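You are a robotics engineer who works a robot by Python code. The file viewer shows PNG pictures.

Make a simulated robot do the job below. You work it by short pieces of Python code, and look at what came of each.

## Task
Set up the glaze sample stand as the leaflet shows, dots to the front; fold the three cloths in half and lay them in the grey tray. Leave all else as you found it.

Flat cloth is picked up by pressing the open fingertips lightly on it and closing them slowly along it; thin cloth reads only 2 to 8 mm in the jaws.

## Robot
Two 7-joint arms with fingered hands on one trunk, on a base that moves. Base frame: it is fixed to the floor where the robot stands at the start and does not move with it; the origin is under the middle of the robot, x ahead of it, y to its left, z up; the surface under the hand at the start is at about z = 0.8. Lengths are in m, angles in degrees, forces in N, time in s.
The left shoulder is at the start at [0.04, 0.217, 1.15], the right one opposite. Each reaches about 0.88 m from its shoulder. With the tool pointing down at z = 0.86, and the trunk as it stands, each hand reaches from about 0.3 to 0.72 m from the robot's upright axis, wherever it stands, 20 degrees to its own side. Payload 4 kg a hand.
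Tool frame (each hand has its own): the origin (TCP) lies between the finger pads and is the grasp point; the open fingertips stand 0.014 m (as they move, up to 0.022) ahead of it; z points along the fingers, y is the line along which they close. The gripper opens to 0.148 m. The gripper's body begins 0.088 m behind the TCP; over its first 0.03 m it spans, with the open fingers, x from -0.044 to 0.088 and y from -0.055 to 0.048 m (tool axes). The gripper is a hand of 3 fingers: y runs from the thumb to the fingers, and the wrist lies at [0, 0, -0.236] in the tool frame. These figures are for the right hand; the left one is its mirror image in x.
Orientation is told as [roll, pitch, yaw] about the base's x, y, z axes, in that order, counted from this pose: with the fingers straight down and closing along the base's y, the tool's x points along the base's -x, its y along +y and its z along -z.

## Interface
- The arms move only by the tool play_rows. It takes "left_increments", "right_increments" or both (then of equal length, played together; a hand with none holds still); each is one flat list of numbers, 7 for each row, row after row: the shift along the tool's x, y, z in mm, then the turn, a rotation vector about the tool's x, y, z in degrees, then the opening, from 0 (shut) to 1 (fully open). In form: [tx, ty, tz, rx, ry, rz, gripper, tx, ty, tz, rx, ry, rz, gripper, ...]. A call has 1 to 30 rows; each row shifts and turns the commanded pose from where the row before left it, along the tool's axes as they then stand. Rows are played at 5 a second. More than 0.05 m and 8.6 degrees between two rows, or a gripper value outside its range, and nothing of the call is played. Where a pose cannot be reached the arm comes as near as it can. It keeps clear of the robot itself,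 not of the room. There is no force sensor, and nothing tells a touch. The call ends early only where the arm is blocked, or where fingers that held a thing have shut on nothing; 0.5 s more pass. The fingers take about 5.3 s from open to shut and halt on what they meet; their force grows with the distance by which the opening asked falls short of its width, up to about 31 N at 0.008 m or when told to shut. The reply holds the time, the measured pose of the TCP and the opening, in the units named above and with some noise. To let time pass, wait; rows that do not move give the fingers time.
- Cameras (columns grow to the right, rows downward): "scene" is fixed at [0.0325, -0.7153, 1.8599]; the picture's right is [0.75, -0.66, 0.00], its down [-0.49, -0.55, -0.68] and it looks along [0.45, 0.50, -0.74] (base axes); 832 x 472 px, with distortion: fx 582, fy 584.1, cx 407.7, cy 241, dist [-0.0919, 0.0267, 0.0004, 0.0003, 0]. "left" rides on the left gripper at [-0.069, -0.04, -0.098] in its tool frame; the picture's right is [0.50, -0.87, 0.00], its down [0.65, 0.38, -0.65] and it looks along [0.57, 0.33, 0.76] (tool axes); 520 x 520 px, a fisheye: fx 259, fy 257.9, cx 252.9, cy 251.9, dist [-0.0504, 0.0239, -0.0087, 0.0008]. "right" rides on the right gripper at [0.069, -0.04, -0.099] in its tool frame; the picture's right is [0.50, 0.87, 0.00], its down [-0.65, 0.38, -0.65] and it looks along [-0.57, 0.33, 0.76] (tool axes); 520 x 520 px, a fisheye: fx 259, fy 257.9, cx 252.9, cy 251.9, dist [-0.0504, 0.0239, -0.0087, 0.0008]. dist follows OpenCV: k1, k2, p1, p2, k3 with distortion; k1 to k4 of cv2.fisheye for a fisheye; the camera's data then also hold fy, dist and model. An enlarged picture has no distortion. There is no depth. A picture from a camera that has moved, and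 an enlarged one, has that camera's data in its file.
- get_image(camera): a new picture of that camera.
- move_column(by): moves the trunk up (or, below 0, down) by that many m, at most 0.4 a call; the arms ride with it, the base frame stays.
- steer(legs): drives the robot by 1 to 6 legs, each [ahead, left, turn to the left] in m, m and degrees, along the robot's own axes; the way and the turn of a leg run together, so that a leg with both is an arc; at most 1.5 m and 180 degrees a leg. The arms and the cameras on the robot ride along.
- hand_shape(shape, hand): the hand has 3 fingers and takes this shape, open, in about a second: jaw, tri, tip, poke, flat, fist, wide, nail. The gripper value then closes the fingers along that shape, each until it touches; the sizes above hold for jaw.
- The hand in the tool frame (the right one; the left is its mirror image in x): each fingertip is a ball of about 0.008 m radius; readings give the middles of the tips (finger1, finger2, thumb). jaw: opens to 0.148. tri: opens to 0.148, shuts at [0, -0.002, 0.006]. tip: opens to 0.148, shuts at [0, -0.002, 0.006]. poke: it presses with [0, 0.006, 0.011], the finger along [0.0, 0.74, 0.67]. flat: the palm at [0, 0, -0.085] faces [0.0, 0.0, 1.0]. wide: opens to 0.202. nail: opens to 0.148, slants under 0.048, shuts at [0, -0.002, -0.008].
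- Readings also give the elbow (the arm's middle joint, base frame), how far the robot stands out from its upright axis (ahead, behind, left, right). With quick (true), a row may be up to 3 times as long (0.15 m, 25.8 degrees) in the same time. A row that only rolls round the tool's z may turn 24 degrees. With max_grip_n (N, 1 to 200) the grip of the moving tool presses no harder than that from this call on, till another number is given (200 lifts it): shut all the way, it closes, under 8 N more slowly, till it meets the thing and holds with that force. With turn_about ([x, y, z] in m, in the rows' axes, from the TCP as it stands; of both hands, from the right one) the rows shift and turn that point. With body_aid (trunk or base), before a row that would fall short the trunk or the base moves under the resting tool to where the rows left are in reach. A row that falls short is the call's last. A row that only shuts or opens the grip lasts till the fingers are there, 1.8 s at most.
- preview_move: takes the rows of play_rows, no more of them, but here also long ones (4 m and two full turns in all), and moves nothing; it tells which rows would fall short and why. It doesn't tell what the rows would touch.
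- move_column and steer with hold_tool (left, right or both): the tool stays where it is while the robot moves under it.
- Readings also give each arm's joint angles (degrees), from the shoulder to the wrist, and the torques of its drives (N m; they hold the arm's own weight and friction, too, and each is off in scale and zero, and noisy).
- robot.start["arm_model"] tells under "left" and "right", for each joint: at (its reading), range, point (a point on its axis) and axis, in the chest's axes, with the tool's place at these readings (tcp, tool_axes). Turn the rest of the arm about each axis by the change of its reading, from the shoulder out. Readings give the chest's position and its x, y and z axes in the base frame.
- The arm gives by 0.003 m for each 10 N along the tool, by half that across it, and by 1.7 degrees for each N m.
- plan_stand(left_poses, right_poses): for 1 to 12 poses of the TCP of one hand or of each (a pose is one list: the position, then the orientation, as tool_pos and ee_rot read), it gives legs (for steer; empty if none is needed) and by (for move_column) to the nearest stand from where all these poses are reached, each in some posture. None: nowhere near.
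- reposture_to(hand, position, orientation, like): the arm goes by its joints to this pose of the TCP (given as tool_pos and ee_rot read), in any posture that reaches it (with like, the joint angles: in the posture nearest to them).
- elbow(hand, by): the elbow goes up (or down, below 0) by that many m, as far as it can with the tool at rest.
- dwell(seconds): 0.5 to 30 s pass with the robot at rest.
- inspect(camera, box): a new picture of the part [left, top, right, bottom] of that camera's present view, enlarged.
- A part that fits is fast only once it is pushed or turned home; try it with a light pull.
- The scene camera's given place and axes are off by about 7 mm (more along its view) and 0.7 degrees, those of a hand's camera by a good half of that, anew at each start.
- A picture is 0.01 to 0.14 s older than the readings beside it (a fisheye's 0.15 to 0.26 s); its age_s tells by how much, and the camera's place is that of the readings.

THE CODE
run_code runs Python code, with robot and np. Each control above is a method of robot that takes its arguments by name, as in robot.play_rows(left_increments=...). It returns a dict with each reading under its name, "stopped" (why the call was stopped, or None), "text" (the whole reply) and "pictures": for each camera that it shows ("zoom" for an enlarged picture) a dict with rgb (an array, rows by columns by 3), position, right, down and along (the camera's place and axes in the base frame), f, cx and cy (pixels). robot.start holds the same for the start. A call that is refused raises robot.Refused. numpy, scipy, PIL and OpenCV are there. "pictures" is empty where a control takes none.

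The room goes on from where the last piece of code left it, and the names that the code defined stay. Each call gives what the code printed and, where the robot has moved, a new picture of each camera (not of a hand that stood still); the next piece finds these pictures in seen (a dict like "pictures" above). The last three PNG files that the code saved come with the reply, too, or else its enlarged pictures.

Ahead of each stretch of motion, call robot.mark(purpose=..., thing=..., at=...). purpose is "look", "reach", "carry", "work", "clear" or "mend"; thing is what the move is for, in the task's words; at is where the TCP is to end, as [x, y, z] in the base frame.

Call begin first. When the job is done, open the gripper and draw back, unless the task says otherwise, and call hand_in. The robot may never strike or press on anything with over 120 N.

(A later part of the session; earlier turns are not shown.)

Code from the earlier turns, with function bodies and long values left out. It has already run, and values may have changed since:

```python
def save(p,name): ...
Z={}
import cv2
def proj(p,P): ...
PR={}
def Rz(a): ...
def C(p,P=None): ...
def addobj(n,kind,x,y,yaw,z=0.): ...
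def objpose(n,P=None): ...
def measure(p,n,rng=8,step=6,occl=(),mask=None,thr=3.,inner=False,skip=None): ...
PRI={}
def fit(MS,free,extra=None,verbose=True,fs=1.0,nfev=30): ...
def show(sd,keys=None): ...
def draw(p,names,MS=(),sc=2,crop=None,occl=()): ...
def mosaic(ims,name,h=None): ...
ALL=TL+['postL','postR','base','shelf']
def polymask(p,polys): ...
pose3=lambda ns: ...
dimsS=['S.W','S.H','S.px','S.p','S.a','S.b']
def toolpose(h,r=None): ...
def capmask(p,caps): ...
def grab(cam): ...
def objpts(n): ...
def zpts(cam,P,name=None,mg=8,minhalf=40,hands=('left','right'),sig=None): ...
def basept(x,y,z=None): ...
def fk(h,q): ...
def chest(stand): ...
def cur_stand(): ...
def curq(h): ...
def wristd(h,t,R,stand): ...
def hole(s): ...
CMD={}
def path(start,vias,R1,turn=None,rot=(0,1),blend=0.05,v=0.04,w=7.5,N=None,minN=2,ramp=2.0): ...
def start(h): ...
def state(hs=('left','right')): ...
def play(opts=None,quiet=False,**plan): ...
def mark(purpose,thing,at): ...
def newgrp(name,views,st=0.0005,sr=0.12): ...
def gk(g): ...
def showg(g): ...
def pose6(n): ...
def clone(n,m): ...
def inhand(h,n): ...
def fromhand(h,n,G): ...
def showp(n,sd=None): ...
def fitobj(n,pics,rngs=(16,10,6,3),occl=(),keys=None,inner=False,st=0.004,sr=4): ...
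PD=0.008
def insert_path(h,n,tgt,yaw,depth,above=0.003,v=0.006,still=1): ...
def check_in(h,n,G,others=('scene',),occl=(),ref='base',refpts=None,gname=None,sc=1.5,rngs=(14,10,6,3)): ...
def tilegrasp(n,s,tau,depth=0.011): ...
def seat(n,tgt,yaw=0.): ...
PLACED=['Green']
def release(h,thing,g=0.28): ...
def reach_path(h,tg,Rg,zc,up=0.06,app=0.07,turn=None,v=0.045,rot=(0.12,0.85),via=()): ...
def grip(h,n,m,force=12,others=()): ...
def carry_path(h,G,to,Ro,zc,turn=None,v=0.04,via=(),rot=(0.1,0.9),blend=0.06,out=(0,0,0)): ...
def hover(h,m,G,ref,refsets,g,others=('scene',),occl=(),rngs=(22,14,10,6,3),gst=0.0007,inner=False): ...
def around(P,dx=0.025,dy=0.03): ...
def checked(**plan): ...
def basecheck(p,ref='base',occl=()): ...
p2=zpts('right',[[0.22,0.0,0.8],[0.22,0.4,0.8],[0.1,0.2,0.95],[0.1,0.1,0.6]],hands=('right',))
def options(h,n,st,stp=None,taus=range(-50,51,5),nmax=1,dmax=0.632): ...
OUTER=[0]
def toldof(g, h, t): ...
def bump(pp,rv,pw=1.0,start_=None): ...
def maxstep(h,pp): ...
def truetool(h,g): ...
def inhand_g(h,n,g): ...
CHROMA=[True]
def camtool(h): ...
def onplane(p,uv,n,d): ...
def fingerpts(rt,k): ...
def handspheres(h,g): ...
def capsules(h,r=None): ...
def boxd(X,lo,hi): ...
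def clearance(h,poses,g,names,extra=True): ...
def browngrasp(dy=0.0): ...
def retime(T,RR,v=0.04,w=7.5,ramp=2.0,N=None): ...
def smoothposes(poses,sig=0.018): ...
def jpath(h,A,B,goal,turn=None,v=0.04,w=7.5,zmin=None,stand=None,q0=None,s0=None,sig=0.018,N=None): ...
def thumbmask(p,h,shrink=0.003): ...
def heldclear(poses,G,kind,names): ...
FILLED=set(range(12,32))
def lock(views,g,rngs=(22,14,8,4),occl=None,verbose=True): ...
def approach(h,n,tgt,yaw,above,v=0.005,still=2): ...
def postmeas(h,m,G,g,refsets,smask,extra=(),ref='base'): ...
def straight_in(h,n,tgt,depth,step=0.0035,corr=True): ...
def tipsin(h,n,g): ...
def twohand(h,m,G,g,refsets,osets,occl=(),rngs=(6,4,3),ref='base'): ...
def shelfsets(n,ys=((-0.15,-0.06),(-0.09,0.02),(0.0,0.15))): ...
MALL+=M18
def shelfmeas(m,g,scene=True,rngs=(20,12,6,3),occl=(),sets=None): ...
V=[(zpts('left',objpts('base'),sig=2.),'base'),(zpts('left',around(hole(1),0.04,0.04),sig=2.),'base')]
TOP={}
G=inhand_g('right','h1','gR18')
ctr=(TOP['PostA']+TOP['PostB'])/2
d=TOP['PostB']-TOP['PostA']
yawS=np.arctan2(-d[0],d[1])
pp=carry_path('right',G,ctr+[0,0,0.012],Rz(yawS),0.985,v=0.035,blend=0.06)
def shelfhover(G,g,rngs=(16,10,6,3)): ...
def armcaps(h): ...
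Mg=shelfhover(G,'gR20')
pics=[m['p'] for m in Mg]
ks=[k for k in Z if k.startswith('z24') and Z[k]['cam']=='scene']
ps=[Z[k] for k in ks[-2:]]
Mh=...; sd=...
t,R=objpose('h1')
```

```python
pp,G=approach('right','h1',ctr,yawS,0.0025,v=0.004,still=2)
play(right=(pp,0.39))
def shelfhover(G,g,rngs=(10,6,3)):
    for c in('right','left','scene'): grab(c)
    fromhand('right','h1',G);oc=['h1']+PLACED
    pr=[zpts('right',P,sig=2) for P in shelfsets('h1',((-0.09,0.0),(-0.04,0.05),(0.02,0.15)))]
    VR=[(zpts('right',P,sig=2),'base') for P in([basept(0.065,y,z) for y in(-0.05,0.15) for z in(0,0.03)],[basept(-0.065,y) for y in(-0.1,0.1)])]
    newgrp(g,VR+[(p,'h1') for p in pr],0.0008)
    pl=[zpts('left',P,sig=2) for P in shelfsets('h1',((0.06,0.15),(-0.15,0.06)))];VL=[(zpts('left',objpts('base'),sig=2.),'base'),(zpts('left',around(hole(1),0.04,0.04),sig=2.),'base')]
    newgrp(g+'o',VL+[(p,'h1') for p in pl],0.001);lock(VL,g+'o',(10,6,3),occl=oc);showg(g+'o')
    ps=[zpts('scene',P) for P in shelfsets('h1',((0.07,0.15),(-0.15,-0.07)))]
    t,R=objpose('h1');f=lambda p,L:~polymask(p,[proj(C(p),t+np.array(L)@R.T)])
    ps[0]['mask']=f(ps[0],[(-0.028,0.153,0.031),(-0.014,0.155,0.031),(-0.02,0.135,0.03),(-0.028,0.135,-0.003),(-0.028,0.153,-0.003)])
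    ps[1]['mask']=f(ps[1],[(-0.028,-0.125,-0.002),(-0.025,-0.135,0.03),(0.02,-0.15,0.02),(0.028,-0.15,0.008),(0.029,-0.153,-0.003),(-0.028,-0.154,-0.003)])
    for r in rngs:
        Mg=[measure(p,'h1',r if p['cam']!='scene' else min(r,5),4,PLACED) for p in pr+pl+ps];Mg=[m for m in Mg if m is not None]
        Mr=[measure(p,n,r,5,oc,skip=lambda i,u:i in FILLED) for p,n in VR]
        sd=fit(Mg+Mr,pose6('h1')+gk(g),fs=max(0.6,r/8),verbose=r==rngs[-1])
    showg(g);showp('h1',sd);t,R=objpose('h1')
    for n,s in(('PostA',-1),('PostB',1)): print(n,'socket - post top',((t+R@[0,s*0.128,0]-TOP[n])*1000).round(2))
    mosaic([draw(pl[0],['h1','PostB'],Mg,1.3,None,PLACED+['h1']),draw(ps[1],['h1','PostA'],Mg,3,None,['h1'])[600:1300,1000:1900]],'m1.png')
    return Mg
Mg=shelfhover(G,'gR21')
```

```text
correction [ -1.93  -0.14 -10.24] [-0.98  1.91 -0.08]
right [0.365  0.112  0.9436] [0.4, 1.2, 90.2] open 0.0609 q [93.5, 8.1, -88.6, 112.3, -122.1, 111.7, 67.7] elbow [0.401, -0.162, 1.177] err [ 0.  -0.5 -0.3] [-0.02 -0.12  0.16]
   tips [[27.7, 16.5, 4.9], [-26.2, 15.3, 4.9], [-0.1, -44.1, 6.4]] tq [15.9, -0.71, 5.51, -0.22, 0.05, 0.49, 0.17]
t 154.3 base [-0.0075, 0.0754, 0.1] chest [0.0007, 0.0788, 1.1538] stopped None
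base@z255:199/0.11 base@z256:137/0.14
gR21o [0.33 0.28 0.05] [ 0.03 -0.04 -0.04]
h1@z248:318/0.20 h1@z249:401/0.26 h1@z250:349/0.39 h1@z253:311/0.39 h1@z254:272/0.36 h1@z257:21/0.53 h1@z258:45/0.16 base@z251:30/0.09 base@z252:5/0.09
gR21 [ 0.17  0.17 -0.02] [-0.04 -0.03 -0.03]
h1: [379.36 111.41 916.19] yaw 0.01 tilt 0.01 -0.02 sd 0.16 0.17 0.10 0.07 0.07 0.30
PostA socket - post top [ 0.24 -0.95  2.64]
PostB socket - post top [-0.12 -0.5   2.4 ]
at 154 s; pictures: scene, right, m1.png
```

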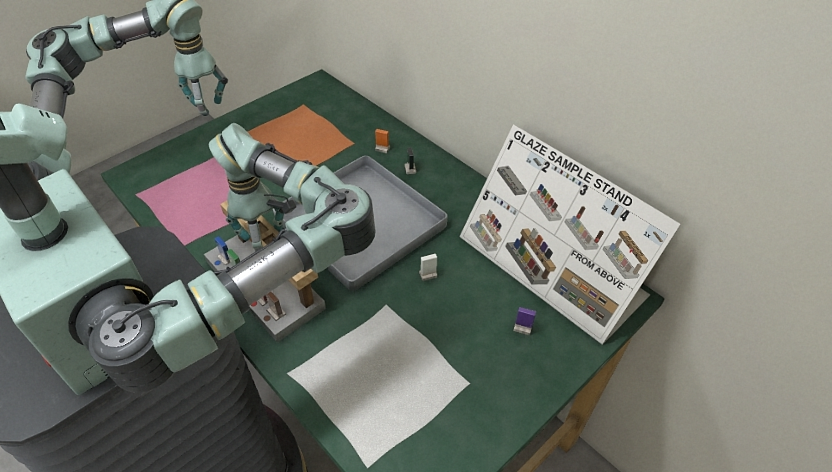

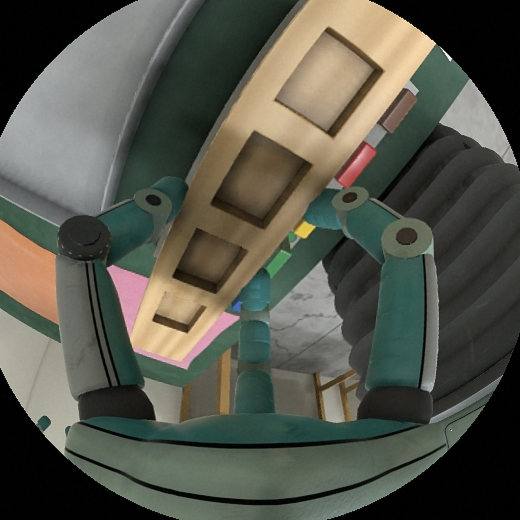

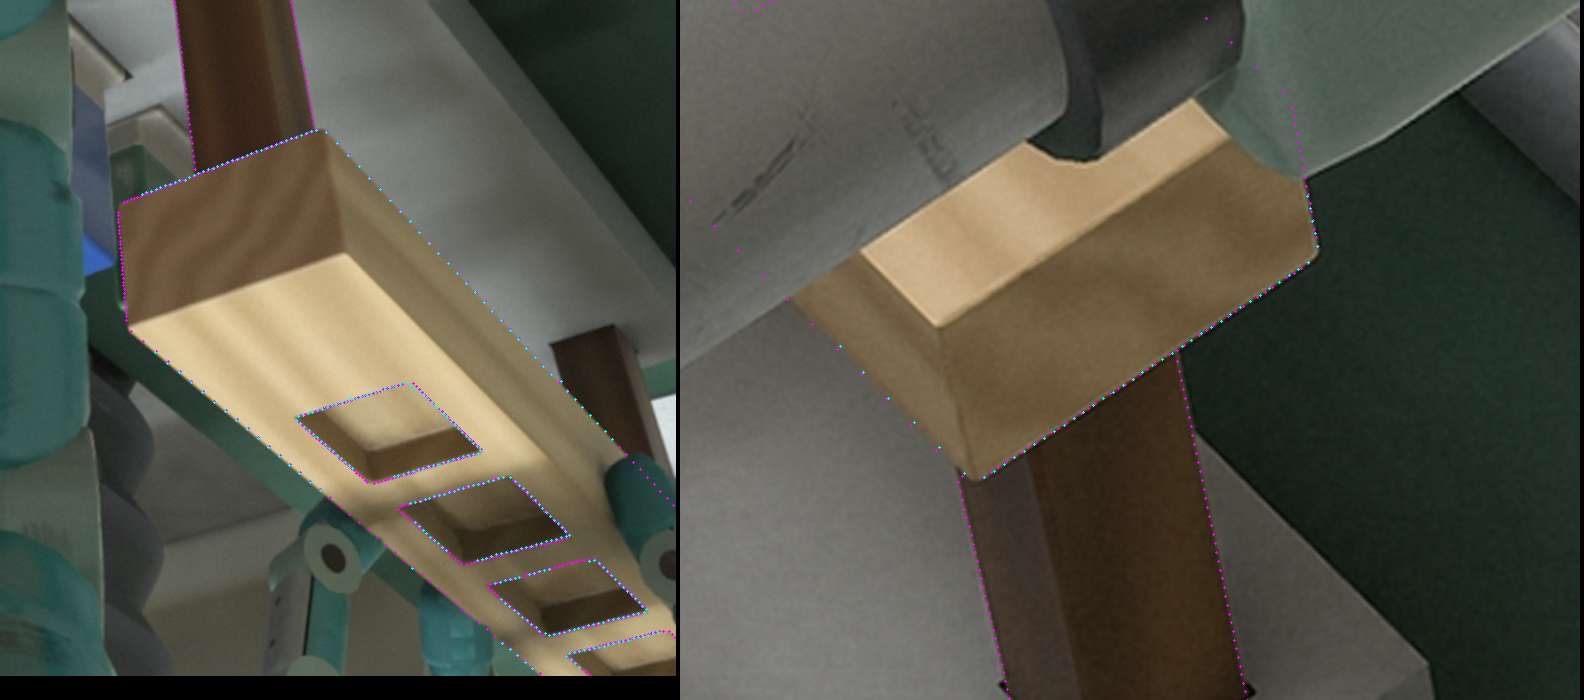

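```python
CMD['right']=toolpose('right');G=inhand('right','h1');t,R=start('right')
d=ctr-objpose('h1')[0];R2=Rz(np.radians(-0.07))@R;a=t+[d[0],d[1],-0.0008]
pp=[(a,R2),(a-[0,0,0.0015],R2),(a-[0,0,0.004],R2),(a-[0,0,0.0068],R2),(a-[0,0,0.0068],R2)]
mark('work','shelf',a-[0,0,0.015]);play(right=(pp,0.39))
Mg=shelfhover(G,'gR22',rngs=(16,10,6,3))
```

```text
right [0.3652 0.1127 0.9364] [0.4, 1.3, 90.1] open 0.0609 q [92.7, 8.0, -89.2, 112.3, -122.8, 111.2, 68.1] elbow [0.401, -0.161, 1.173] err [ 0.3 -0.   0.4] [-0.1  -0.   -0.03]
   tips [[27.7, 16.5, 4.9], [-26.2, 15.3, 4.9], [-0.1, -44.1, 6.4]] tq [15.61, -2.09, 5.34, -1.03, -0.01, 0.39, 0.04]
t 155.5 base [-0.0075, 0.0754, 0.1] chest [0.0007, 0.0789, 1.1538] stopped None
base@z269:196/0.11 base@z270:135/0.11
gR22o [0.28 0.13 0.19] [ 0.04 -0.04 -0.03]
h1@z262:316/0.23 h1@z263:404/0.36 h1@z264:347/0.38 h1@z267:293/0.39 h1@z268:272/0.35 h1@z271:22/1.69 h1@z272:44/0.10 base@z265:30/0.51 base@z266:5/0.08
gR22 [-0.62 -0.81  1.14] [-0.03 -0.02  0.04]
h1: [378.56 111.04 910.25] yaw 0.04 tilt -0.02 -0.00 sd 0.18 0.18 0.10 0.08 0.08 0.31
PostA socket - post top [-0.48 -1.32 -3.25]
PostB socket - post top [-0.99 -0.87 -3.6 ]
at 155 s; pictures: scene, right, m1.png
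```

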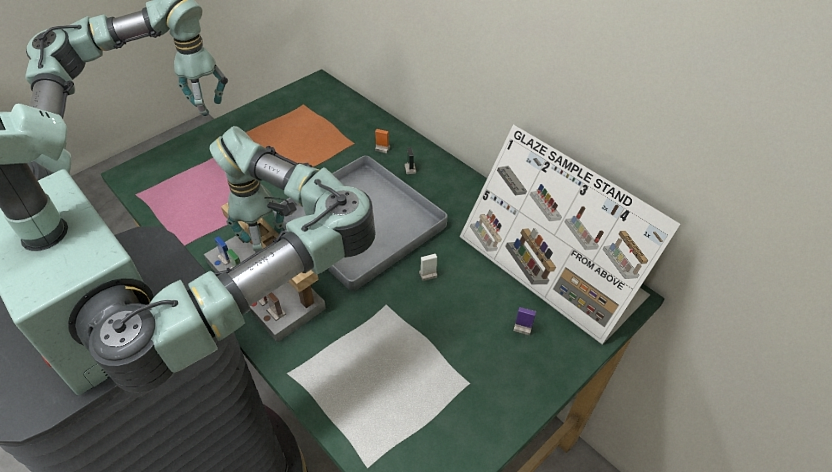

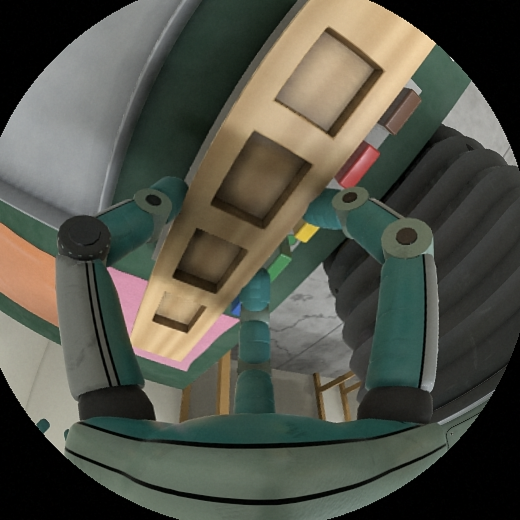

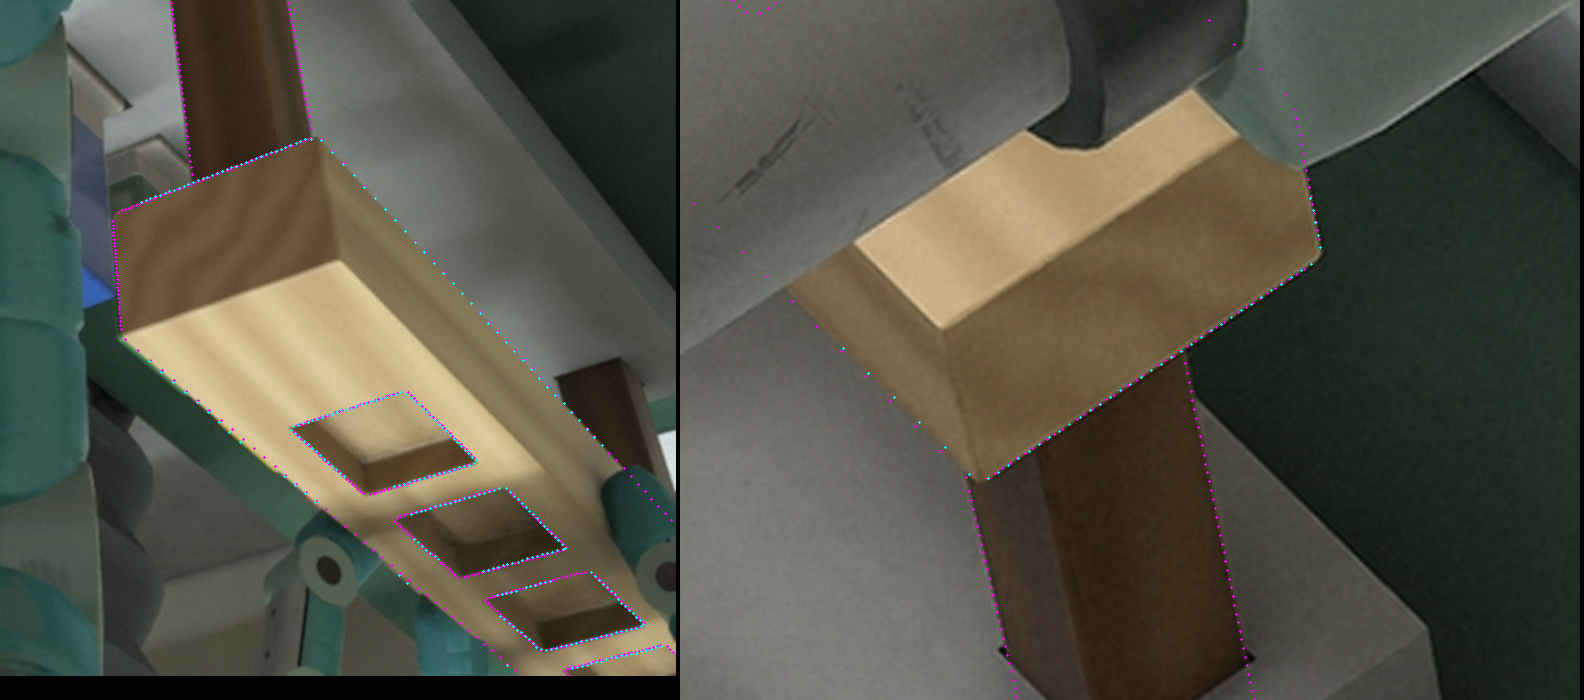

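```python
t,R=start('right')
pp=[(t-[0,0,d],R) for d in(0.0025,0.005,0.0075,0.0095,0.0095,0.0095)]
play(right=(pp,0.39))
Mg=shelfhover(G,'gR23',rngs=(16,10,6,3))
```

```text
right [0.3647 0.1129 0.9289] [0.2, 1.2, 90.1] open 0.0612 q [92.0, 8.0, -89.8, 112.5, -123.6, 110.6, 68.5] elbow [0.401, -0.161, 1.167] err [-0.2  0.2  2.4] [ 0.   -0.2  -0.03]
   tips [[27.7, 16.5, 4.9], [-26.2, 15.3, 4.9], [-0.1, -44.1, 6.4]] tq [14.82, -0.73, 3.88, -0.32, 0.21, 0.56, 0.01]
t 156.7 base [-0.0075, 0.0754, 0.1] chest [0.0002, 0.0789, 1.1539] stopped None
base@z283:195/0.11 base@z284:140/0.12
gR23o [0.32 0.03 0.16] [ 0.03 -0.03 -0.04]
h1@z276:319/0.19 h1@z277:401/0.33 h1@z278:348/0.41 h1@z281:309/0.36 h1@z282:279/0.37 h1@z285:22/0.57 h1@z286:43/0.14 base@z279:30/0.12 base@z280:5/0.06
gR23 [-0.1   0.07 -0.14] [-0.05  0.01 -0.02]
h1: [378.63 112.29 901.93] yaw -0.04 tilt 0.03 0.15 sd 0.17 0.17 0.10 0.07 0.07 0.31
PostA socket - post top [ -0.58  -0.07 -11.68]
PostB socket - post top [ -0.75   0.39 -11.8 ]
at 157 s; pictures: scene, right, m1.png
```

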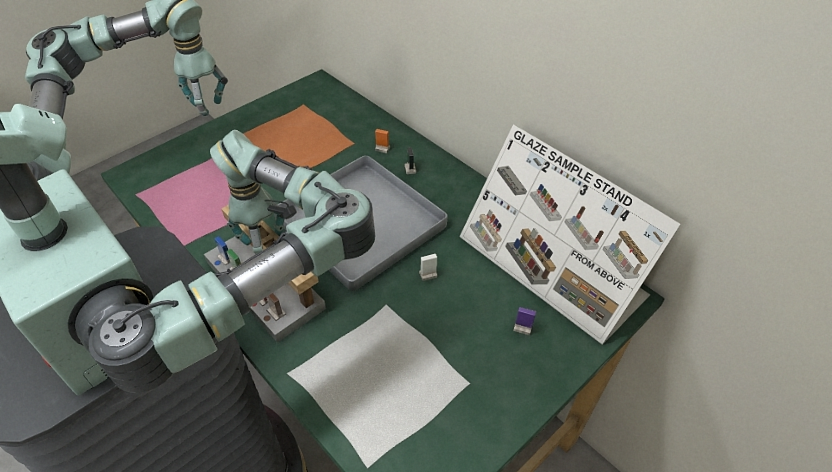

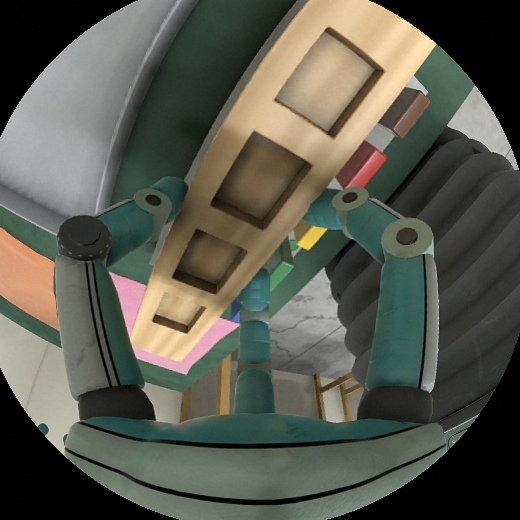

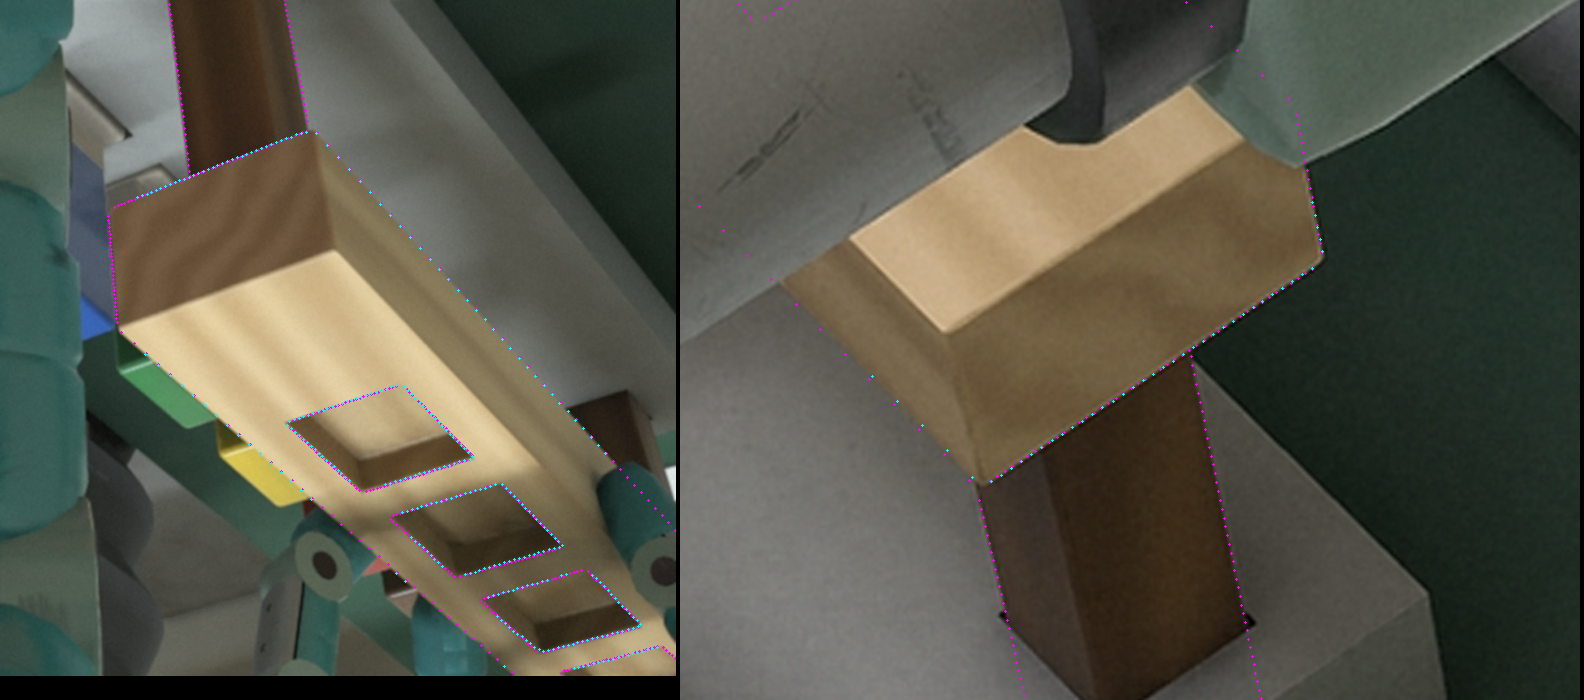

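```python
clone('h1','Shelf');PLACED.append('Shelf')
st=cur_stand()
tg,Rg=tilegrasp('white',-1,-8);print(wristd('right',tg,Rg,st))
t0,Ra=start('right')
pp=path((t0,Ra),[t0+[0,0,0.06],tg-Rg[:,2]*0.12,tg-Rg[:,2]*0.012],Rg,rot=(0.1,0.85),blend=0.055,v=0.045)+[(tg-Rg[:,2]*0.004,Rg),(tg,Rg)]
gs=[0.55]*3+[0.28]*(len(pp)-3)
print(len(pp),clearance('right',pp[:3],0.55,PLACED),clearance('right',pp[3:],0.3,['white']+PLACED));checked(right=(pp,gs))
release('right','shelf',0.55);mark('reach','white glaze tile',tg);play(right=(pp,gs))
for c in('scene','left'): grab(c)
def refit_shelf(g,cams=('scene','left')):
    pics=[]
    if 'scene' in cams:
        pics+=[zpts('scene',P) for P in shelfsets('Shelf',((0.0,0.15),(-0.15,0.0)))]
        for p in pics: p['mask']=p['mask']|capmask(p,[(a,b,r-0.012) for a,b,r in armcaps('right')+armcaps('left')])
    if 'left' in cams:
        pl=[zpts('left',P,sig=2) for P in shelfsets('Shelf',((0.06,0.15),(-0.15,0.06)))];VL=[(zpts('left',objpts('base'),sig=2.),'base'),(zpts('left',around(hole(1),0.04,0.04),sig=2.),'base')]
        newgrp(g,VL+[(p,'h1') for p in pl],0.001);lock(VL,g,(10,6,3),occl=PLACED);pics+=pl
    Mg,sd=fitobj('Shelf',pics,rngs=(8,5,3),occl=PLACED);showp('Shelf',sd);return Mg,pics
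Mg,pics=refit_shelf('gL24');mosaic([draw(p,['Shelf'],Mg,1,None,PLACED) for p in pics[:2]],'m1.png')
```

```text
0.6325975901453206
17 {'Shelf': 2, 'Green': 39} {'white': 8, 'Shelf': 39}
sim right: margin 30 selfclear 0.086 err 0.0000 q [  87.   16. -104.   34. -102.  100.  -79.]
preview 17 rows: every row is in reach
right fingertips at the last pose, as now bent (base frame): [[0.658, -0.153, 0.846], [0.609, -0.13, 0.854], [0.658, -0.087, 0.852]]
right [ 0.6403 -0.1273  0.8553] [-3.3, -7.9, 155.3] open 0.0409 q [88.5, 17.7, -104.7, 39.2, -101.4, 99.0, -76.1] elbow [0.392, -0.223, 1.138] err [0.5 0.4 0.6] [-0.04 -0.09  0.01]
   tips [[24.7, 13.8, 5.7], [-25.5, 13.7, 5.9], [-1.2, -28.8, 6.1]] tq [21.39, -0.68, 2.38, -1.62, 0.25, 0.49, 0.09]
t 162.8 base [-0.0075, 0.0754, 0.1] chest [0.0011, 0.0779, 1.1538] stopped None
base@z293:198/0.11 base@z294:136/0.12
Shelf@z289:359/0.21 Shelf@z290:232/0.23 Shelf@z291:362/0.48 Shelf@z292:404/0.52
Shelf: [379.11 112.11 902.03] yaw -0.05 tilt 0.03 0.02 sd 0.14 0.11 0.09 0.06 0.07 0.31
at 163 s; pictures: scene, right, m1.png
```

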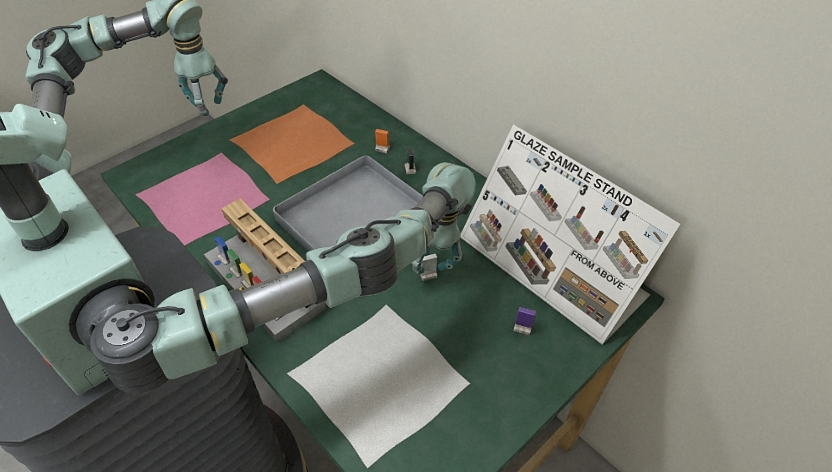

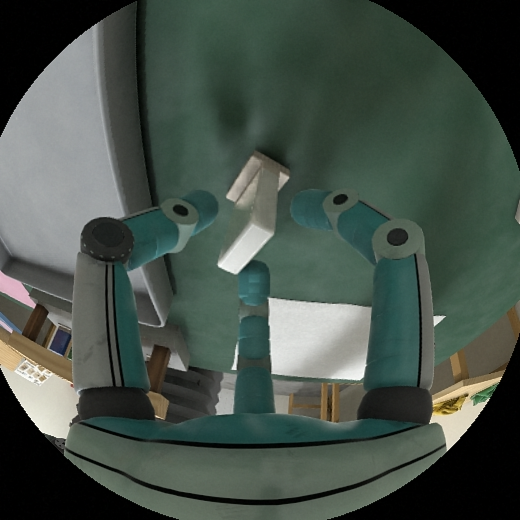

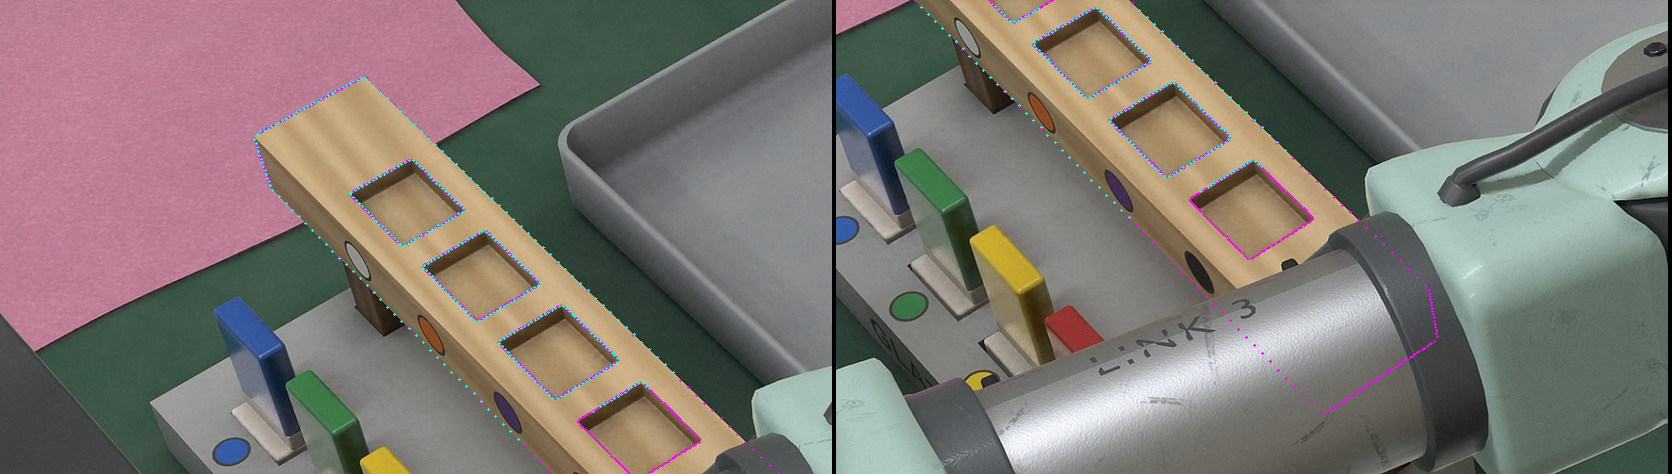

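```python
def spocket(i):
    t,R=objpose('Shelf');return t+R@[PR['S.px'],(1.5-i)*PR['S.p'],PR['S.H']]
p=pics[0];u=proj(C(p),spocket(0)+[0.014,0.019,0])[0];print(u,proj(C(p),spocket(0)+[0.014,0.019,-0.008]))
c=p['rgb'][int(u[1])-10:int(u[1])+40,int(u[0])-30:int(u[0])+30].copy();c=cv2.resize(c,None,fx=8,fy=8,interpolation=cv2.INTER_CUBIC)
for dd in(0,0.008):
    w=(proj(C(p),spocket(0)+[0.014,0.019,-dd])[0]-[int(u[0])-30,int(u[1])-10]+0.5)*8;cv2.circle(c,(int(w[0]),int(w[1])),3,(255,0,255),-1)
CHROMA[0]=False;OUTER[0]=0
G,im=grip('right','white','w1');mosaic([im,c],'m2.png')
pp=carry_path('right',G,spocket(0)+[0,0,0.011],Rz(PR['Shelf.a']),1.035,out=(-0.03,0,0))
print(len(pp),clearance('right',pp,0.05,PLACED),heldclear(pp,G,'tile',PLACED))
checked(right=(pp,0.0))
mark('carry','white glaze tile',pp[-1][0]);play(right=(pp,0.0))
Mb,pics=hover('right','w1',G,'Shelf',[around(spocket(1)),around(spocket(2)),shelfsets('Shelf',((0.1,0.15),))[0]],'gR25',('left',))
print('pocket',spocket(0)*1000)
```

```text
[411.0697 158.453 ] [[415.2875 172.9491]]
right [ 0.6402 -0.1267  0.8555] [-3.3, -7.9, 155.3] open 0.0143 q [88.6, 17.7, -104.7, 39.4, -101.4, 99.0, -76.0] elbow [0.392, -0.223, 1.138] err [-0.1  0.6  0.2] [0. 0. 0.]
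   tips [[6.0, 6.7, 4.6], [-7.4, 5.7, 3.8], [-0.2, -16.9, 6.4]] tq [21.13, -0.49, 2.1, -1.58, 0.3, 0.5, 0.14]
t 165.0 base [-0.0075, 0.0754, 0.1] chest [0.0013, 0.0779, 1.1538] stopped None
w1@z296:226/0.18
white: [ 642.28 -122.46  801.13] yaw 65.29 tilt 0.00 0.00
w1: [ 642.7  -121.72  802.27] yaw 64.82 tilt -1.34 0.50 sd 0.30 0.13 0.56 0.39 0.19 0.54
G [ 7.5 -2.5 52.9]
20 {} {'Shelf': 11, 'PostB': 36}
sim right: margin 25 selfclear 0.098 err 0.0000 q [ 107.    2.  -94.  106. -108.   90.   77.]
preview 20 rows: every row is in reach
right fingertips at the last pose, as now bent (base frame): [[0.366, 0.185, 0.99], [0.366, 0.197, 0.993], [0.389, 0.191, 0.991]]
right [0.3721 0.19   0.996 ] [-4.5, -8.0, 90.7] open 0.0129 q [98.7, 1.6, -84.5, 107.0, -119.5, 104.3, 72.9] elbow [0.397, -0.12, 1.212] err [ 0.  -0.1  0.4] [-0.01  0.24  0.11]
   tips [[5.9, 5.4, 3.8], [-7.6, 5.6, 4.0], [-0.2, -16.9, 6.4]] tq [14.54, 0.72, 4.87, -1.08, -0.04, 0.32, 0.13]
t 170.0 base [-0.0075, 0.0754, 0.1] chest [0.0005, 0.0792, 1.1531] stopped None
Shelf@z299:314/0.24 Shelf@z300:256/0.14 Shelf@z301:68/0.25 Shelf@z302:114/0.16
gR25 [ 0.09 -0.14 -0.  ] [-0.02 -0.12 -0.11]
Shelf@z303:247/0.33
gR25left [0.36 0.02 0.13] [ 0.02 -0.04 -0.01]
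w1@z302:225/0.11
w1: [379.48 190.15 942.55] yaw -0.02 tilt -0.27 -0.05
w1@z302:223/0.11 w1@z303:127/0.33
w1: [379.49 190.18 942.43] yaw -0.07 tilt -0.32 -0.09 sd 0.11 0.19 0.18 0.31 0.36 0.15
pocket [378.975  190.0867 931.5189]
at 170 s; pictures: scene, right, m2.png, m1.png
```

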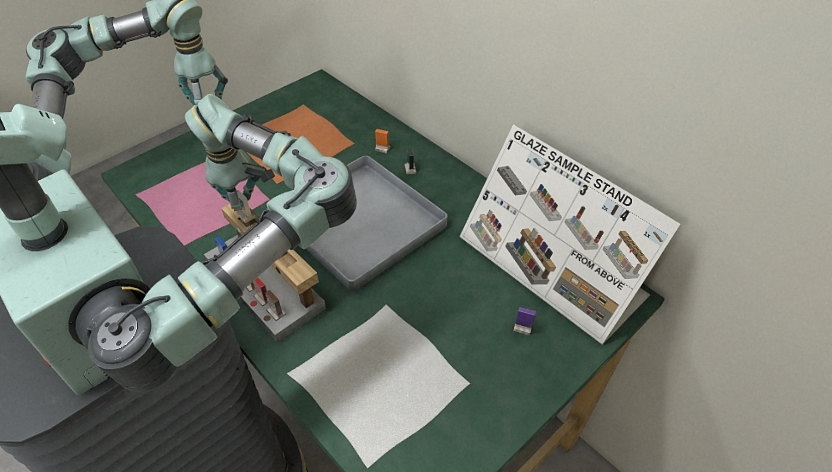

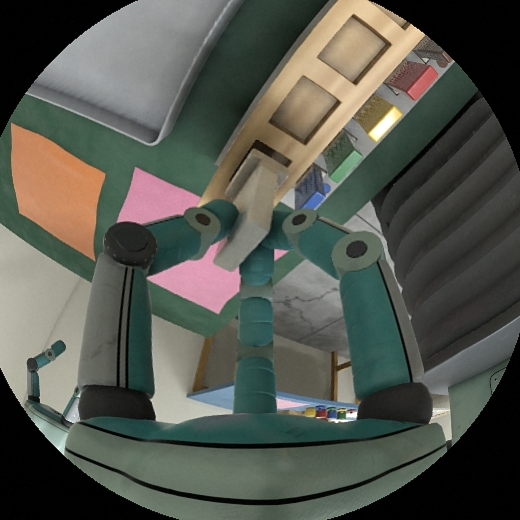

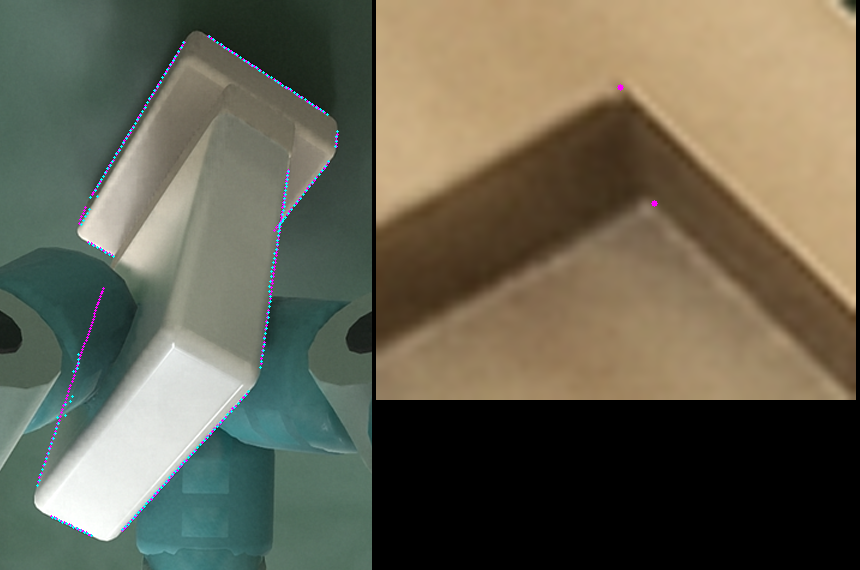

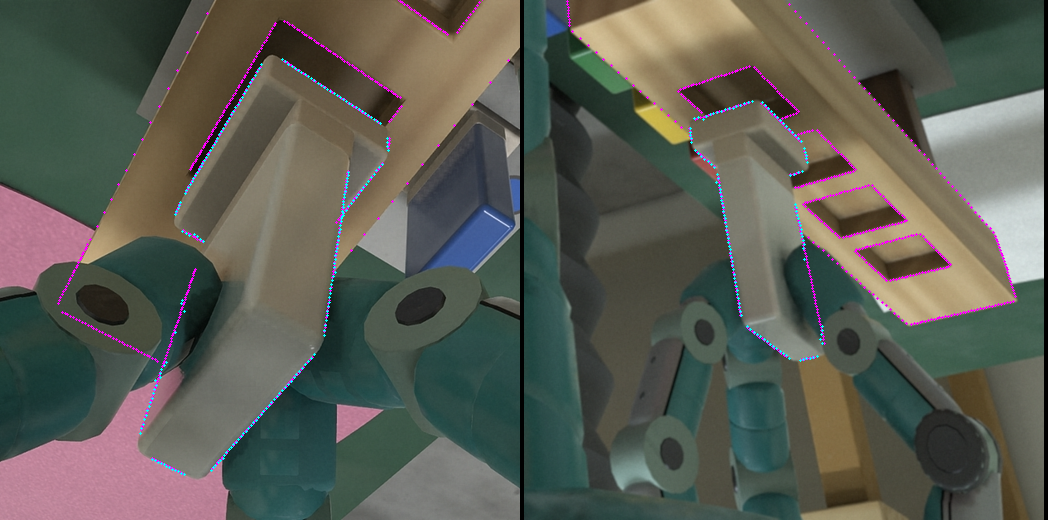

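```python
pp,G=insert_path('right','w1',spocket(0),PR['Shelf.a'],PD+0.0007)
play(right=(pp,0.0))
pics=check_in('right','w1',G,('left',),occl=['Shelf']+PLACED);print('pocket floor',(spocket(0)-[0,0,PD])*1000)
st=cur_stand()
for tau in(20,23,26):
    tg,Rg=tilegrasp('purple',-1,tau);print(tau,wristd('right',tg,Rg,st),clearance('right',[(tg-Rg[:,2]*u,Rg) for u in np.linspace(0,0.1,7)],0.28,['purple']))
```

```text
correction [ -0.52  -0.1  -10.91] [0.32 0.09 0.02]
right [0.3715 0.1896 0.9774] [-4.7, -8.3, 90.7] open 0.0133 q [96.8, 1.8, -86.0, 108.2, -121.5, 102.9, 74.4] elbow [0.399, -0.121, 1.199] err [-0.2  0.   1. ] [-0.02 -0.28 -0.05]
   tips [[5.9, 5.4, 3.8], [-7.2, 4.8, 2.3], [-0.2, -16.9, 6.4]] tq [14.12, -0.27, 4.3, -1.18, 0.04, 0.37, 0.01]
t 171.3 base [-0.0075, 0.0754, 0.1] chest [0.0004, 0.0792, 1.1532] stopped None
w1@z306:154/0.41 w1@z307:82/0.37
w1: [378.91 189.43 925.38] yaw 0.84 tilt 0.91 0.20 sd 0.16 0.37 0.29 0.36 0.43 0.19
pocket floor [378.975  190.0867 923.5189]
20 0.6275806772495364 {'purple': 6}
23 0.6202990100763608 {'purple': 6}
26 0.613431567795033 {'purple': 6}
at 171 s; pictures: scene, right, m1.png
```

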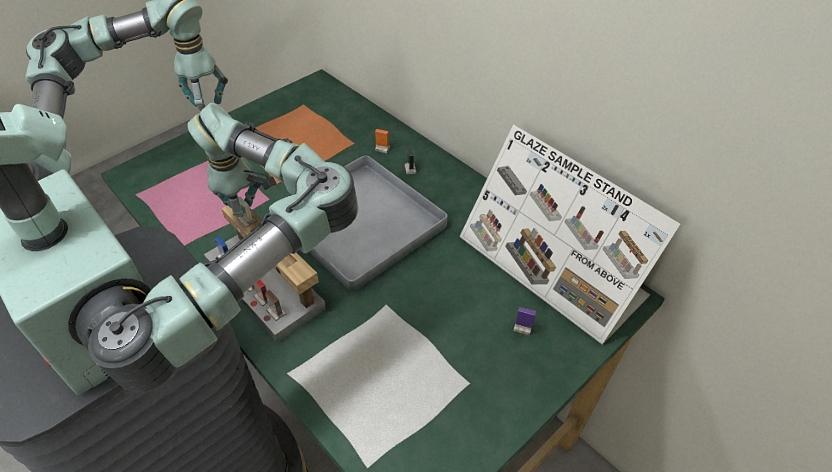

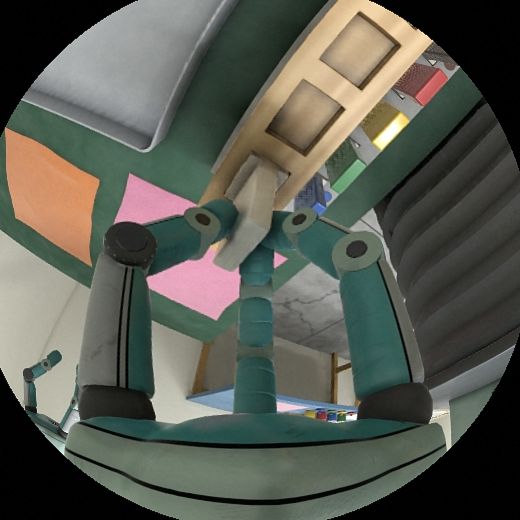

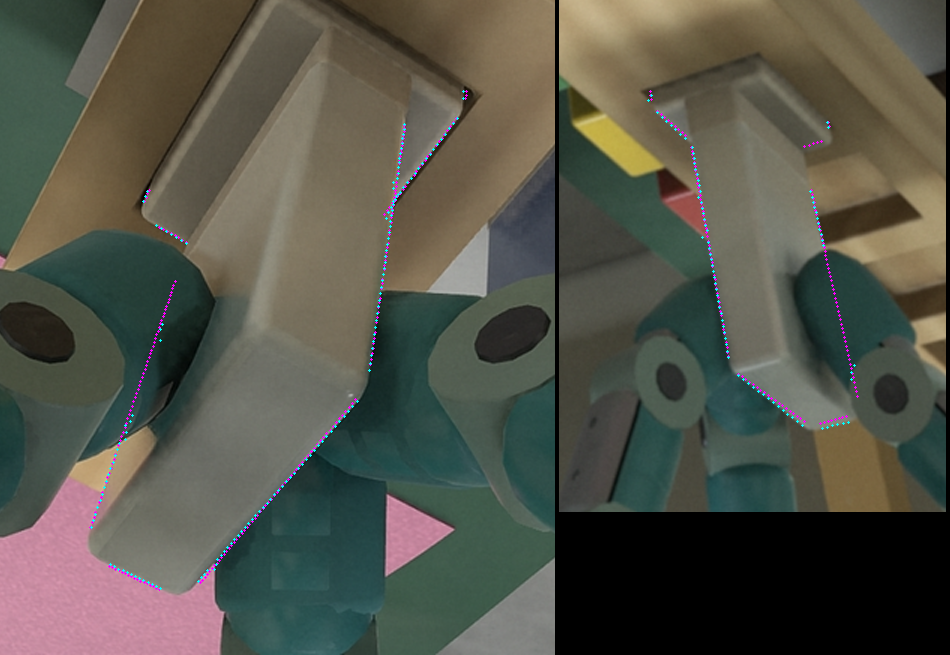

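```python
addobj('White','tile',0,0,0);seat('White',spocket(0)-[0,0,PD]);PLACED.append('White')
tg,Rg=tilegrasp('purple',-1,22);t0,Ra=start('right')
pp=path((t0,Ra),[t0-Ra[:,2]*0.055,tg-Rg[:,2]*0.13,tg-Rg[:,2]*0.012],Rg,rot=(0.1,0.85),blend=0.055,v=0.045)+[(tg-Rg[:,2]*0.004,Rg),(tg,Rg)]
print(len(pp),clearance('right',pp,0.28,['purple']+PLACED));checked(right=(pp,0.28))
release('right','white glaze tile');mark('reach','purple glaze tile',tg);play(right=(pp,0.28))
for c in('scene','left'): grab(c)
Mg,pics=refit_shelf('gL26')
a=zpts('scene',objpts('White'));b=zpts('left',objpts('White'),sig=2.);b['grp']='gL26'
Mg,sd=fitobj('White',[a,b],rngs=(8,5,3),occl=PLACED,st=0.002,sr=2);showp('White',sd);print((spocket(0)-[0,0,PD])*1000)
mosaic([draw(p,['White'],Mg,2,50,PLACED) for p in(a,b)],'m1.png')
```

```text
21 {'purple': 6, 'White': 7, 'Shelf': 37}
sim right: margin 25 selfclear 0.095 err 0.0000 q [  88.   32. -109.   42. -119.   78.  -36.]
preview 21 rows: every row is in reach
right fingertips at the last pose, as now bent (base frame): [[0.684, -0.379, 0.855], [0.678, -0.368, 0.851], [0.701, -0.364, 0.852]]
right [ 0.686  -0.3709  0.8567] [-3.5, 22.2, 118.5] open 0.043 q [90.0, 33.7, -111.2, 45.9, -118.6, 77.3, -33.2] elbow [0.355, -0.319, 1.143] err [ 0.7 -1.3  1.9] [-0.09 -0.26  0.07]
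   tips [[25.4, 14.2, 6.7], [-24.6, 13.9, 5.5], [-0.1, -28.5, 4.8]] tq [19.49, -1.0, 2.0, -2.39, -0.17, 0.2, 0.22]
t 177.6 base [-0.0075, 0.0754, 0.1] chest [0.001, 0.0772, 1.1531] stopped None
base@z314:198/0.09 base@z315:137/0.12
Shelf@z310:377/0.20 Shelf@z311:341/0.24 Shelf@z312:273/0.46 Shelf@z313:322/0.58
Shelf: [379.14 112.06 902.03] yaw -0.03 tilt 0.04 -0.02 sd 0.13 0.12 0.09 0.05 0.07 0.30
White@z316:77/0.17 White@z317:106/0.25
White: [378.85 190.03 923.93] yaw 0.38 tilt 0.09 -0.12 sd 0.23 0.44 0.22 0.38 0.61 0.28
[378.9448 190.0349 923.5382]
at 178 s; pictures: scene, right, m1.png
```

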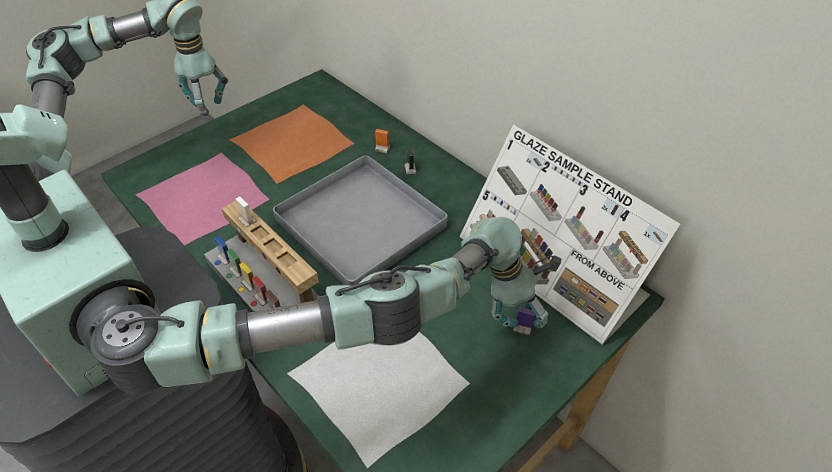

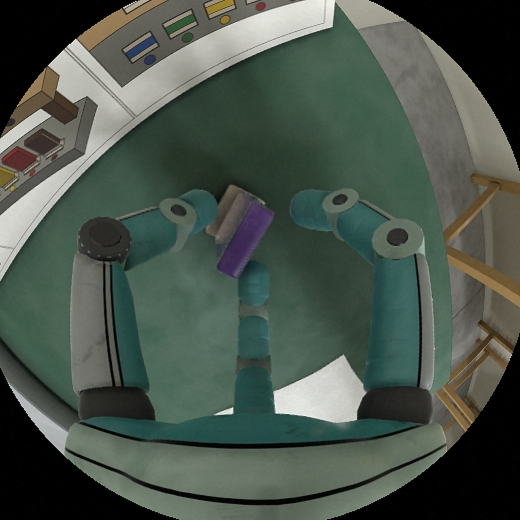

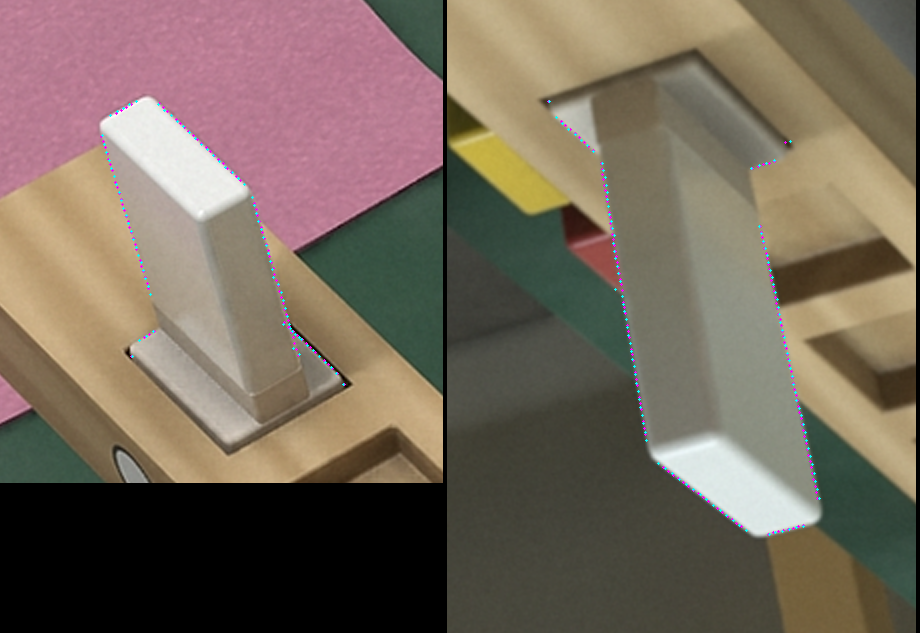

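```python
import inspect as _i
print(state.__doc__)
try:
    state()
except Exception as e: print('ERR',e)
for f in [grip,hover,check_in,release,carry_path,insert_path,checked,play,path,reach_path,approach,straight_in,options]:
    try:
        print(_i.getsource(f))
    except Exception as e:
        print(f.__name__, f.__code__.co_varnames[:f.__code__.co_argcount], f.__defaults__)
p=grab('scene');save(p['rgb'],'s.png') if isinstance(p,dict) else None
p2=grab('right');save(p2['rgb'],'r.png')
```

```text
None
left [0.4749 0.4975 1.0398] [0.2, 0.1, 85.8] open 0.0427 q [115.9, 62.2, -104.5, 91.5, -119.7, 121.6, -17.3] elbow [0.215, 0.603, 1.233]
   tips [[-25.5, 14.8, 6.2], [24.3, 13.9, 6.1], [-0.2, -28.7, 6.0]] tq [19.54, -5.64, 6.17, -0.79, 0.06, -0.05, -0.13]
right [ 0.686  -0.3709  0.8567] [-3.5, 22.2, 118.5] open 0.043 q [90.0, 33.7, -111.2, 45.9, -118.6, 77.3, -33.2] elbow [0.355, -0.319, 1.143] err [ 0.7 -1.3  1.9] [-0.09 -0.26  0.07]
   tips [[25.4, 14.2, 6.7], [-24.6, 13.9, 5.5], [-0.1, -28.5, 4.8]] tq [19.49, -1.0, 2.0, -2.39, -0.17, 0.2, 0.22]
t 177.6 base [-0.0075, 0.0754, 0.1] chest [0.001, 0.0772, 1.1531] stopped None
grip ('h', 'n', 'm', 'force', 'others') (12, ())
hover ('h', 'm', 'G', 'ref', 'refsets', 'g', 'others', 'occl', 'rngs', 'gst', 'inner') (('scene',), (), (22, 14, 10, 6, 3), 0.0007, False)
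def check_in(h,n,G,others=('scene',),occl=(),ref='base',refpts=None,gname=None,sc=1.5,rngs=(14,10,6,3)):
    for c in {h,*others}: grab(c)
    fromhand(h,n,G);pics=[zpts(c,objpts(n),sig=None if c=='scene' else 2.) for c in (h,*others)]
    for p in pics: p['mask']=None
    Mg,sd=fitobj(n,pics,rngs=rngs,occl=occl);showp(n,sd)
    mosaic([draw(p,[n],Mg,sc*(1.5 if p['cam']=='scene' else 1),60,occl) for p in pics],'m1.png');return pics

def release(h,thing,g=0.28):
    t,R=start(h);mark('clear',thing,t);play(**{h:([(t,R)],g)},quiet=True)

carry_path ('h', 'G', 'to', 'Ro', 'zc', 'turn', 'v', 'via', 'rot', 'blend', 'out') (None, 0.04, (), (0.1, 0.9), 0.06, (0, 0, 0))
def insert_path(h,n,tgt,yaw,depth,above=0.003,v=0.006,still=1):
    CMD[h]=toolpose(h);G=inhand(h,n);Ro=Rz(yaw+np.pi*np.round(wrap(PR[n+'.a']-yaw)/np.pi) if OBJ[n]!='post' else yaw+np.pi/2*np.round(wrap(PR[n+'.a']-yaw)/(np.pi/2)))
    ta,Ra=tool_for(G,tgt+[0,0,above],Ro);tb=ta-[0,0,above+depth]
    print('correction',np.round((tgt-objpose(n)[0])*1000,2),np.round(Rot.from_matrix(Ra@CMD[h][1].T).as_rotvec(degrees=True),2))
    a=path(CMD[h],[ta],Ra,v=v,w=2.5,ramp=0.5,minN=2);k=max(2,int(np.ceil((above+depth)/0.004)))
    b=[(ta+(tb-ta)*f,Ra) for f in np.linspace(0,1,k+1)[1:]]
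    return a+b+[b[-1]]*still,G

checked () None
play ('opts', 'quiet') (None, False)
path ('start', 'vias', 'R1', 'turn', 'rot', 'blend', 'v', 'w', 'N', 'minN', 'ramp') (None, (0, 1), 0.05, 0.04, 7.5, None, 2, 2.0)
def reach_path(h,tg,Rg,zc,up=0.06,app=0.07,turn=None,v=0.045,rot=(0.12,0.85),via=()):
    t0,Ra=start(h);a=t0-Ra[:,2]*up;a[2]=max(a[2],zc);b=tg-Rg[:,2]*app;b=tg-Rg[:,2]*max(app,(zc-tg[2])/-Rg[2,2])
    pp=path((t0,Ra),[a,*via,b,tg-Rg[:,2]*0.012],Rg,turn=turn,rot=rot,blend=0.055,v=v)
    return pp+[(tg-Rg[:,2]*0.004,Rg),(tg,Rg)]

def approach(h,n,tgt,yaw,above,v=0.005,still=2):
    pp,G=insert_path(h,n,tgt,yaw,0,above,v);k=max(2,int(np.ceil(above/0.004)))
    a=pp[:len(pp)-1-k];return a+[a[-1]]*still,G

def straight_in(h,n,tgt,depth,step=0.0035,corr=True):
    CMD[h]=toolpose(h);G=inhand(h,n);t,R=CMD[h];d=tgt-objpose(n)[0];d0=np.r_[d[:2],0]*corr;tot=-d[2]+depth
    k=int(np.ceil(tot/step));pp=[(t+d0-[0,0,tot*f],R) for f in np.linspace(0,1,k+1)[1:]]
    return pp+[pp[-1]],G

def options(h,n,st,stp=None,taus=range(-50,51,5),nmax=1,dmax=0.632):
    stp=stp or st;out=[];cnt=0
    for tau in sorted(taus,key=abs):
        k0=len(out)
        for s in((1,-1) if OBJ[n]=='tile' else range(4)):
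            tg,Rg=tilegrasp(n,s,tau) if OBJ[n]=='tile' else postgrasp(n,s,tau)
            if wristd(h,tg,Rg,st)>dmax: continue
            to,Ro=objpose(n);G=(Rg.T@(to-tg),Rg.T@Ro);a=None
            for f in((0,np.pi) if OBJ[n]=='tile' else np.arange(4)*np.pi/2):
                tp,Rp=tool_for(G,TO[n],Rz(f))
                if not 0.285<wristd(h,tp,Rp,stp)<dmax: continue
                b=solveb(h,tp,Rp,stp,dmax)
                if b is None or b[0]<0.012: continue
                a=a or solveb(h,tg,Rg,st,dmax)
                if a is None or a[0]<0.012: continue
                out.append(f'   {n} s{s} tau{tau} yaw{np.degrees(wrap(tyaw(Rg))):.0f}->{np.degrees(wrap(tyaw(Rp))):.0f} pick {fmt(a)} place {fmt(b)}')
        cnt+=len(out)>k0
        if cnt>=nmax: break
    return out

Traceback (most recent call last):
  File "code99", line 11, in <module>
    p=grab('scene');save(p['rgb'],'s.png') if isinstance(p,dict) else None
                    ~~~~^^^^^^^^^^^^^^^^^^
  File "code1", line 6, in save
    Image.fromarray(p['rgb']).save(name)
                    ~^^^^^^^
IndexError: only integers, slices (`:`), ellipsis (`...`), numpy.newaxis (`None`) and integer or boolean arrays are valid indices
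at 178 s; pictures: none, as the robot has not moved
```

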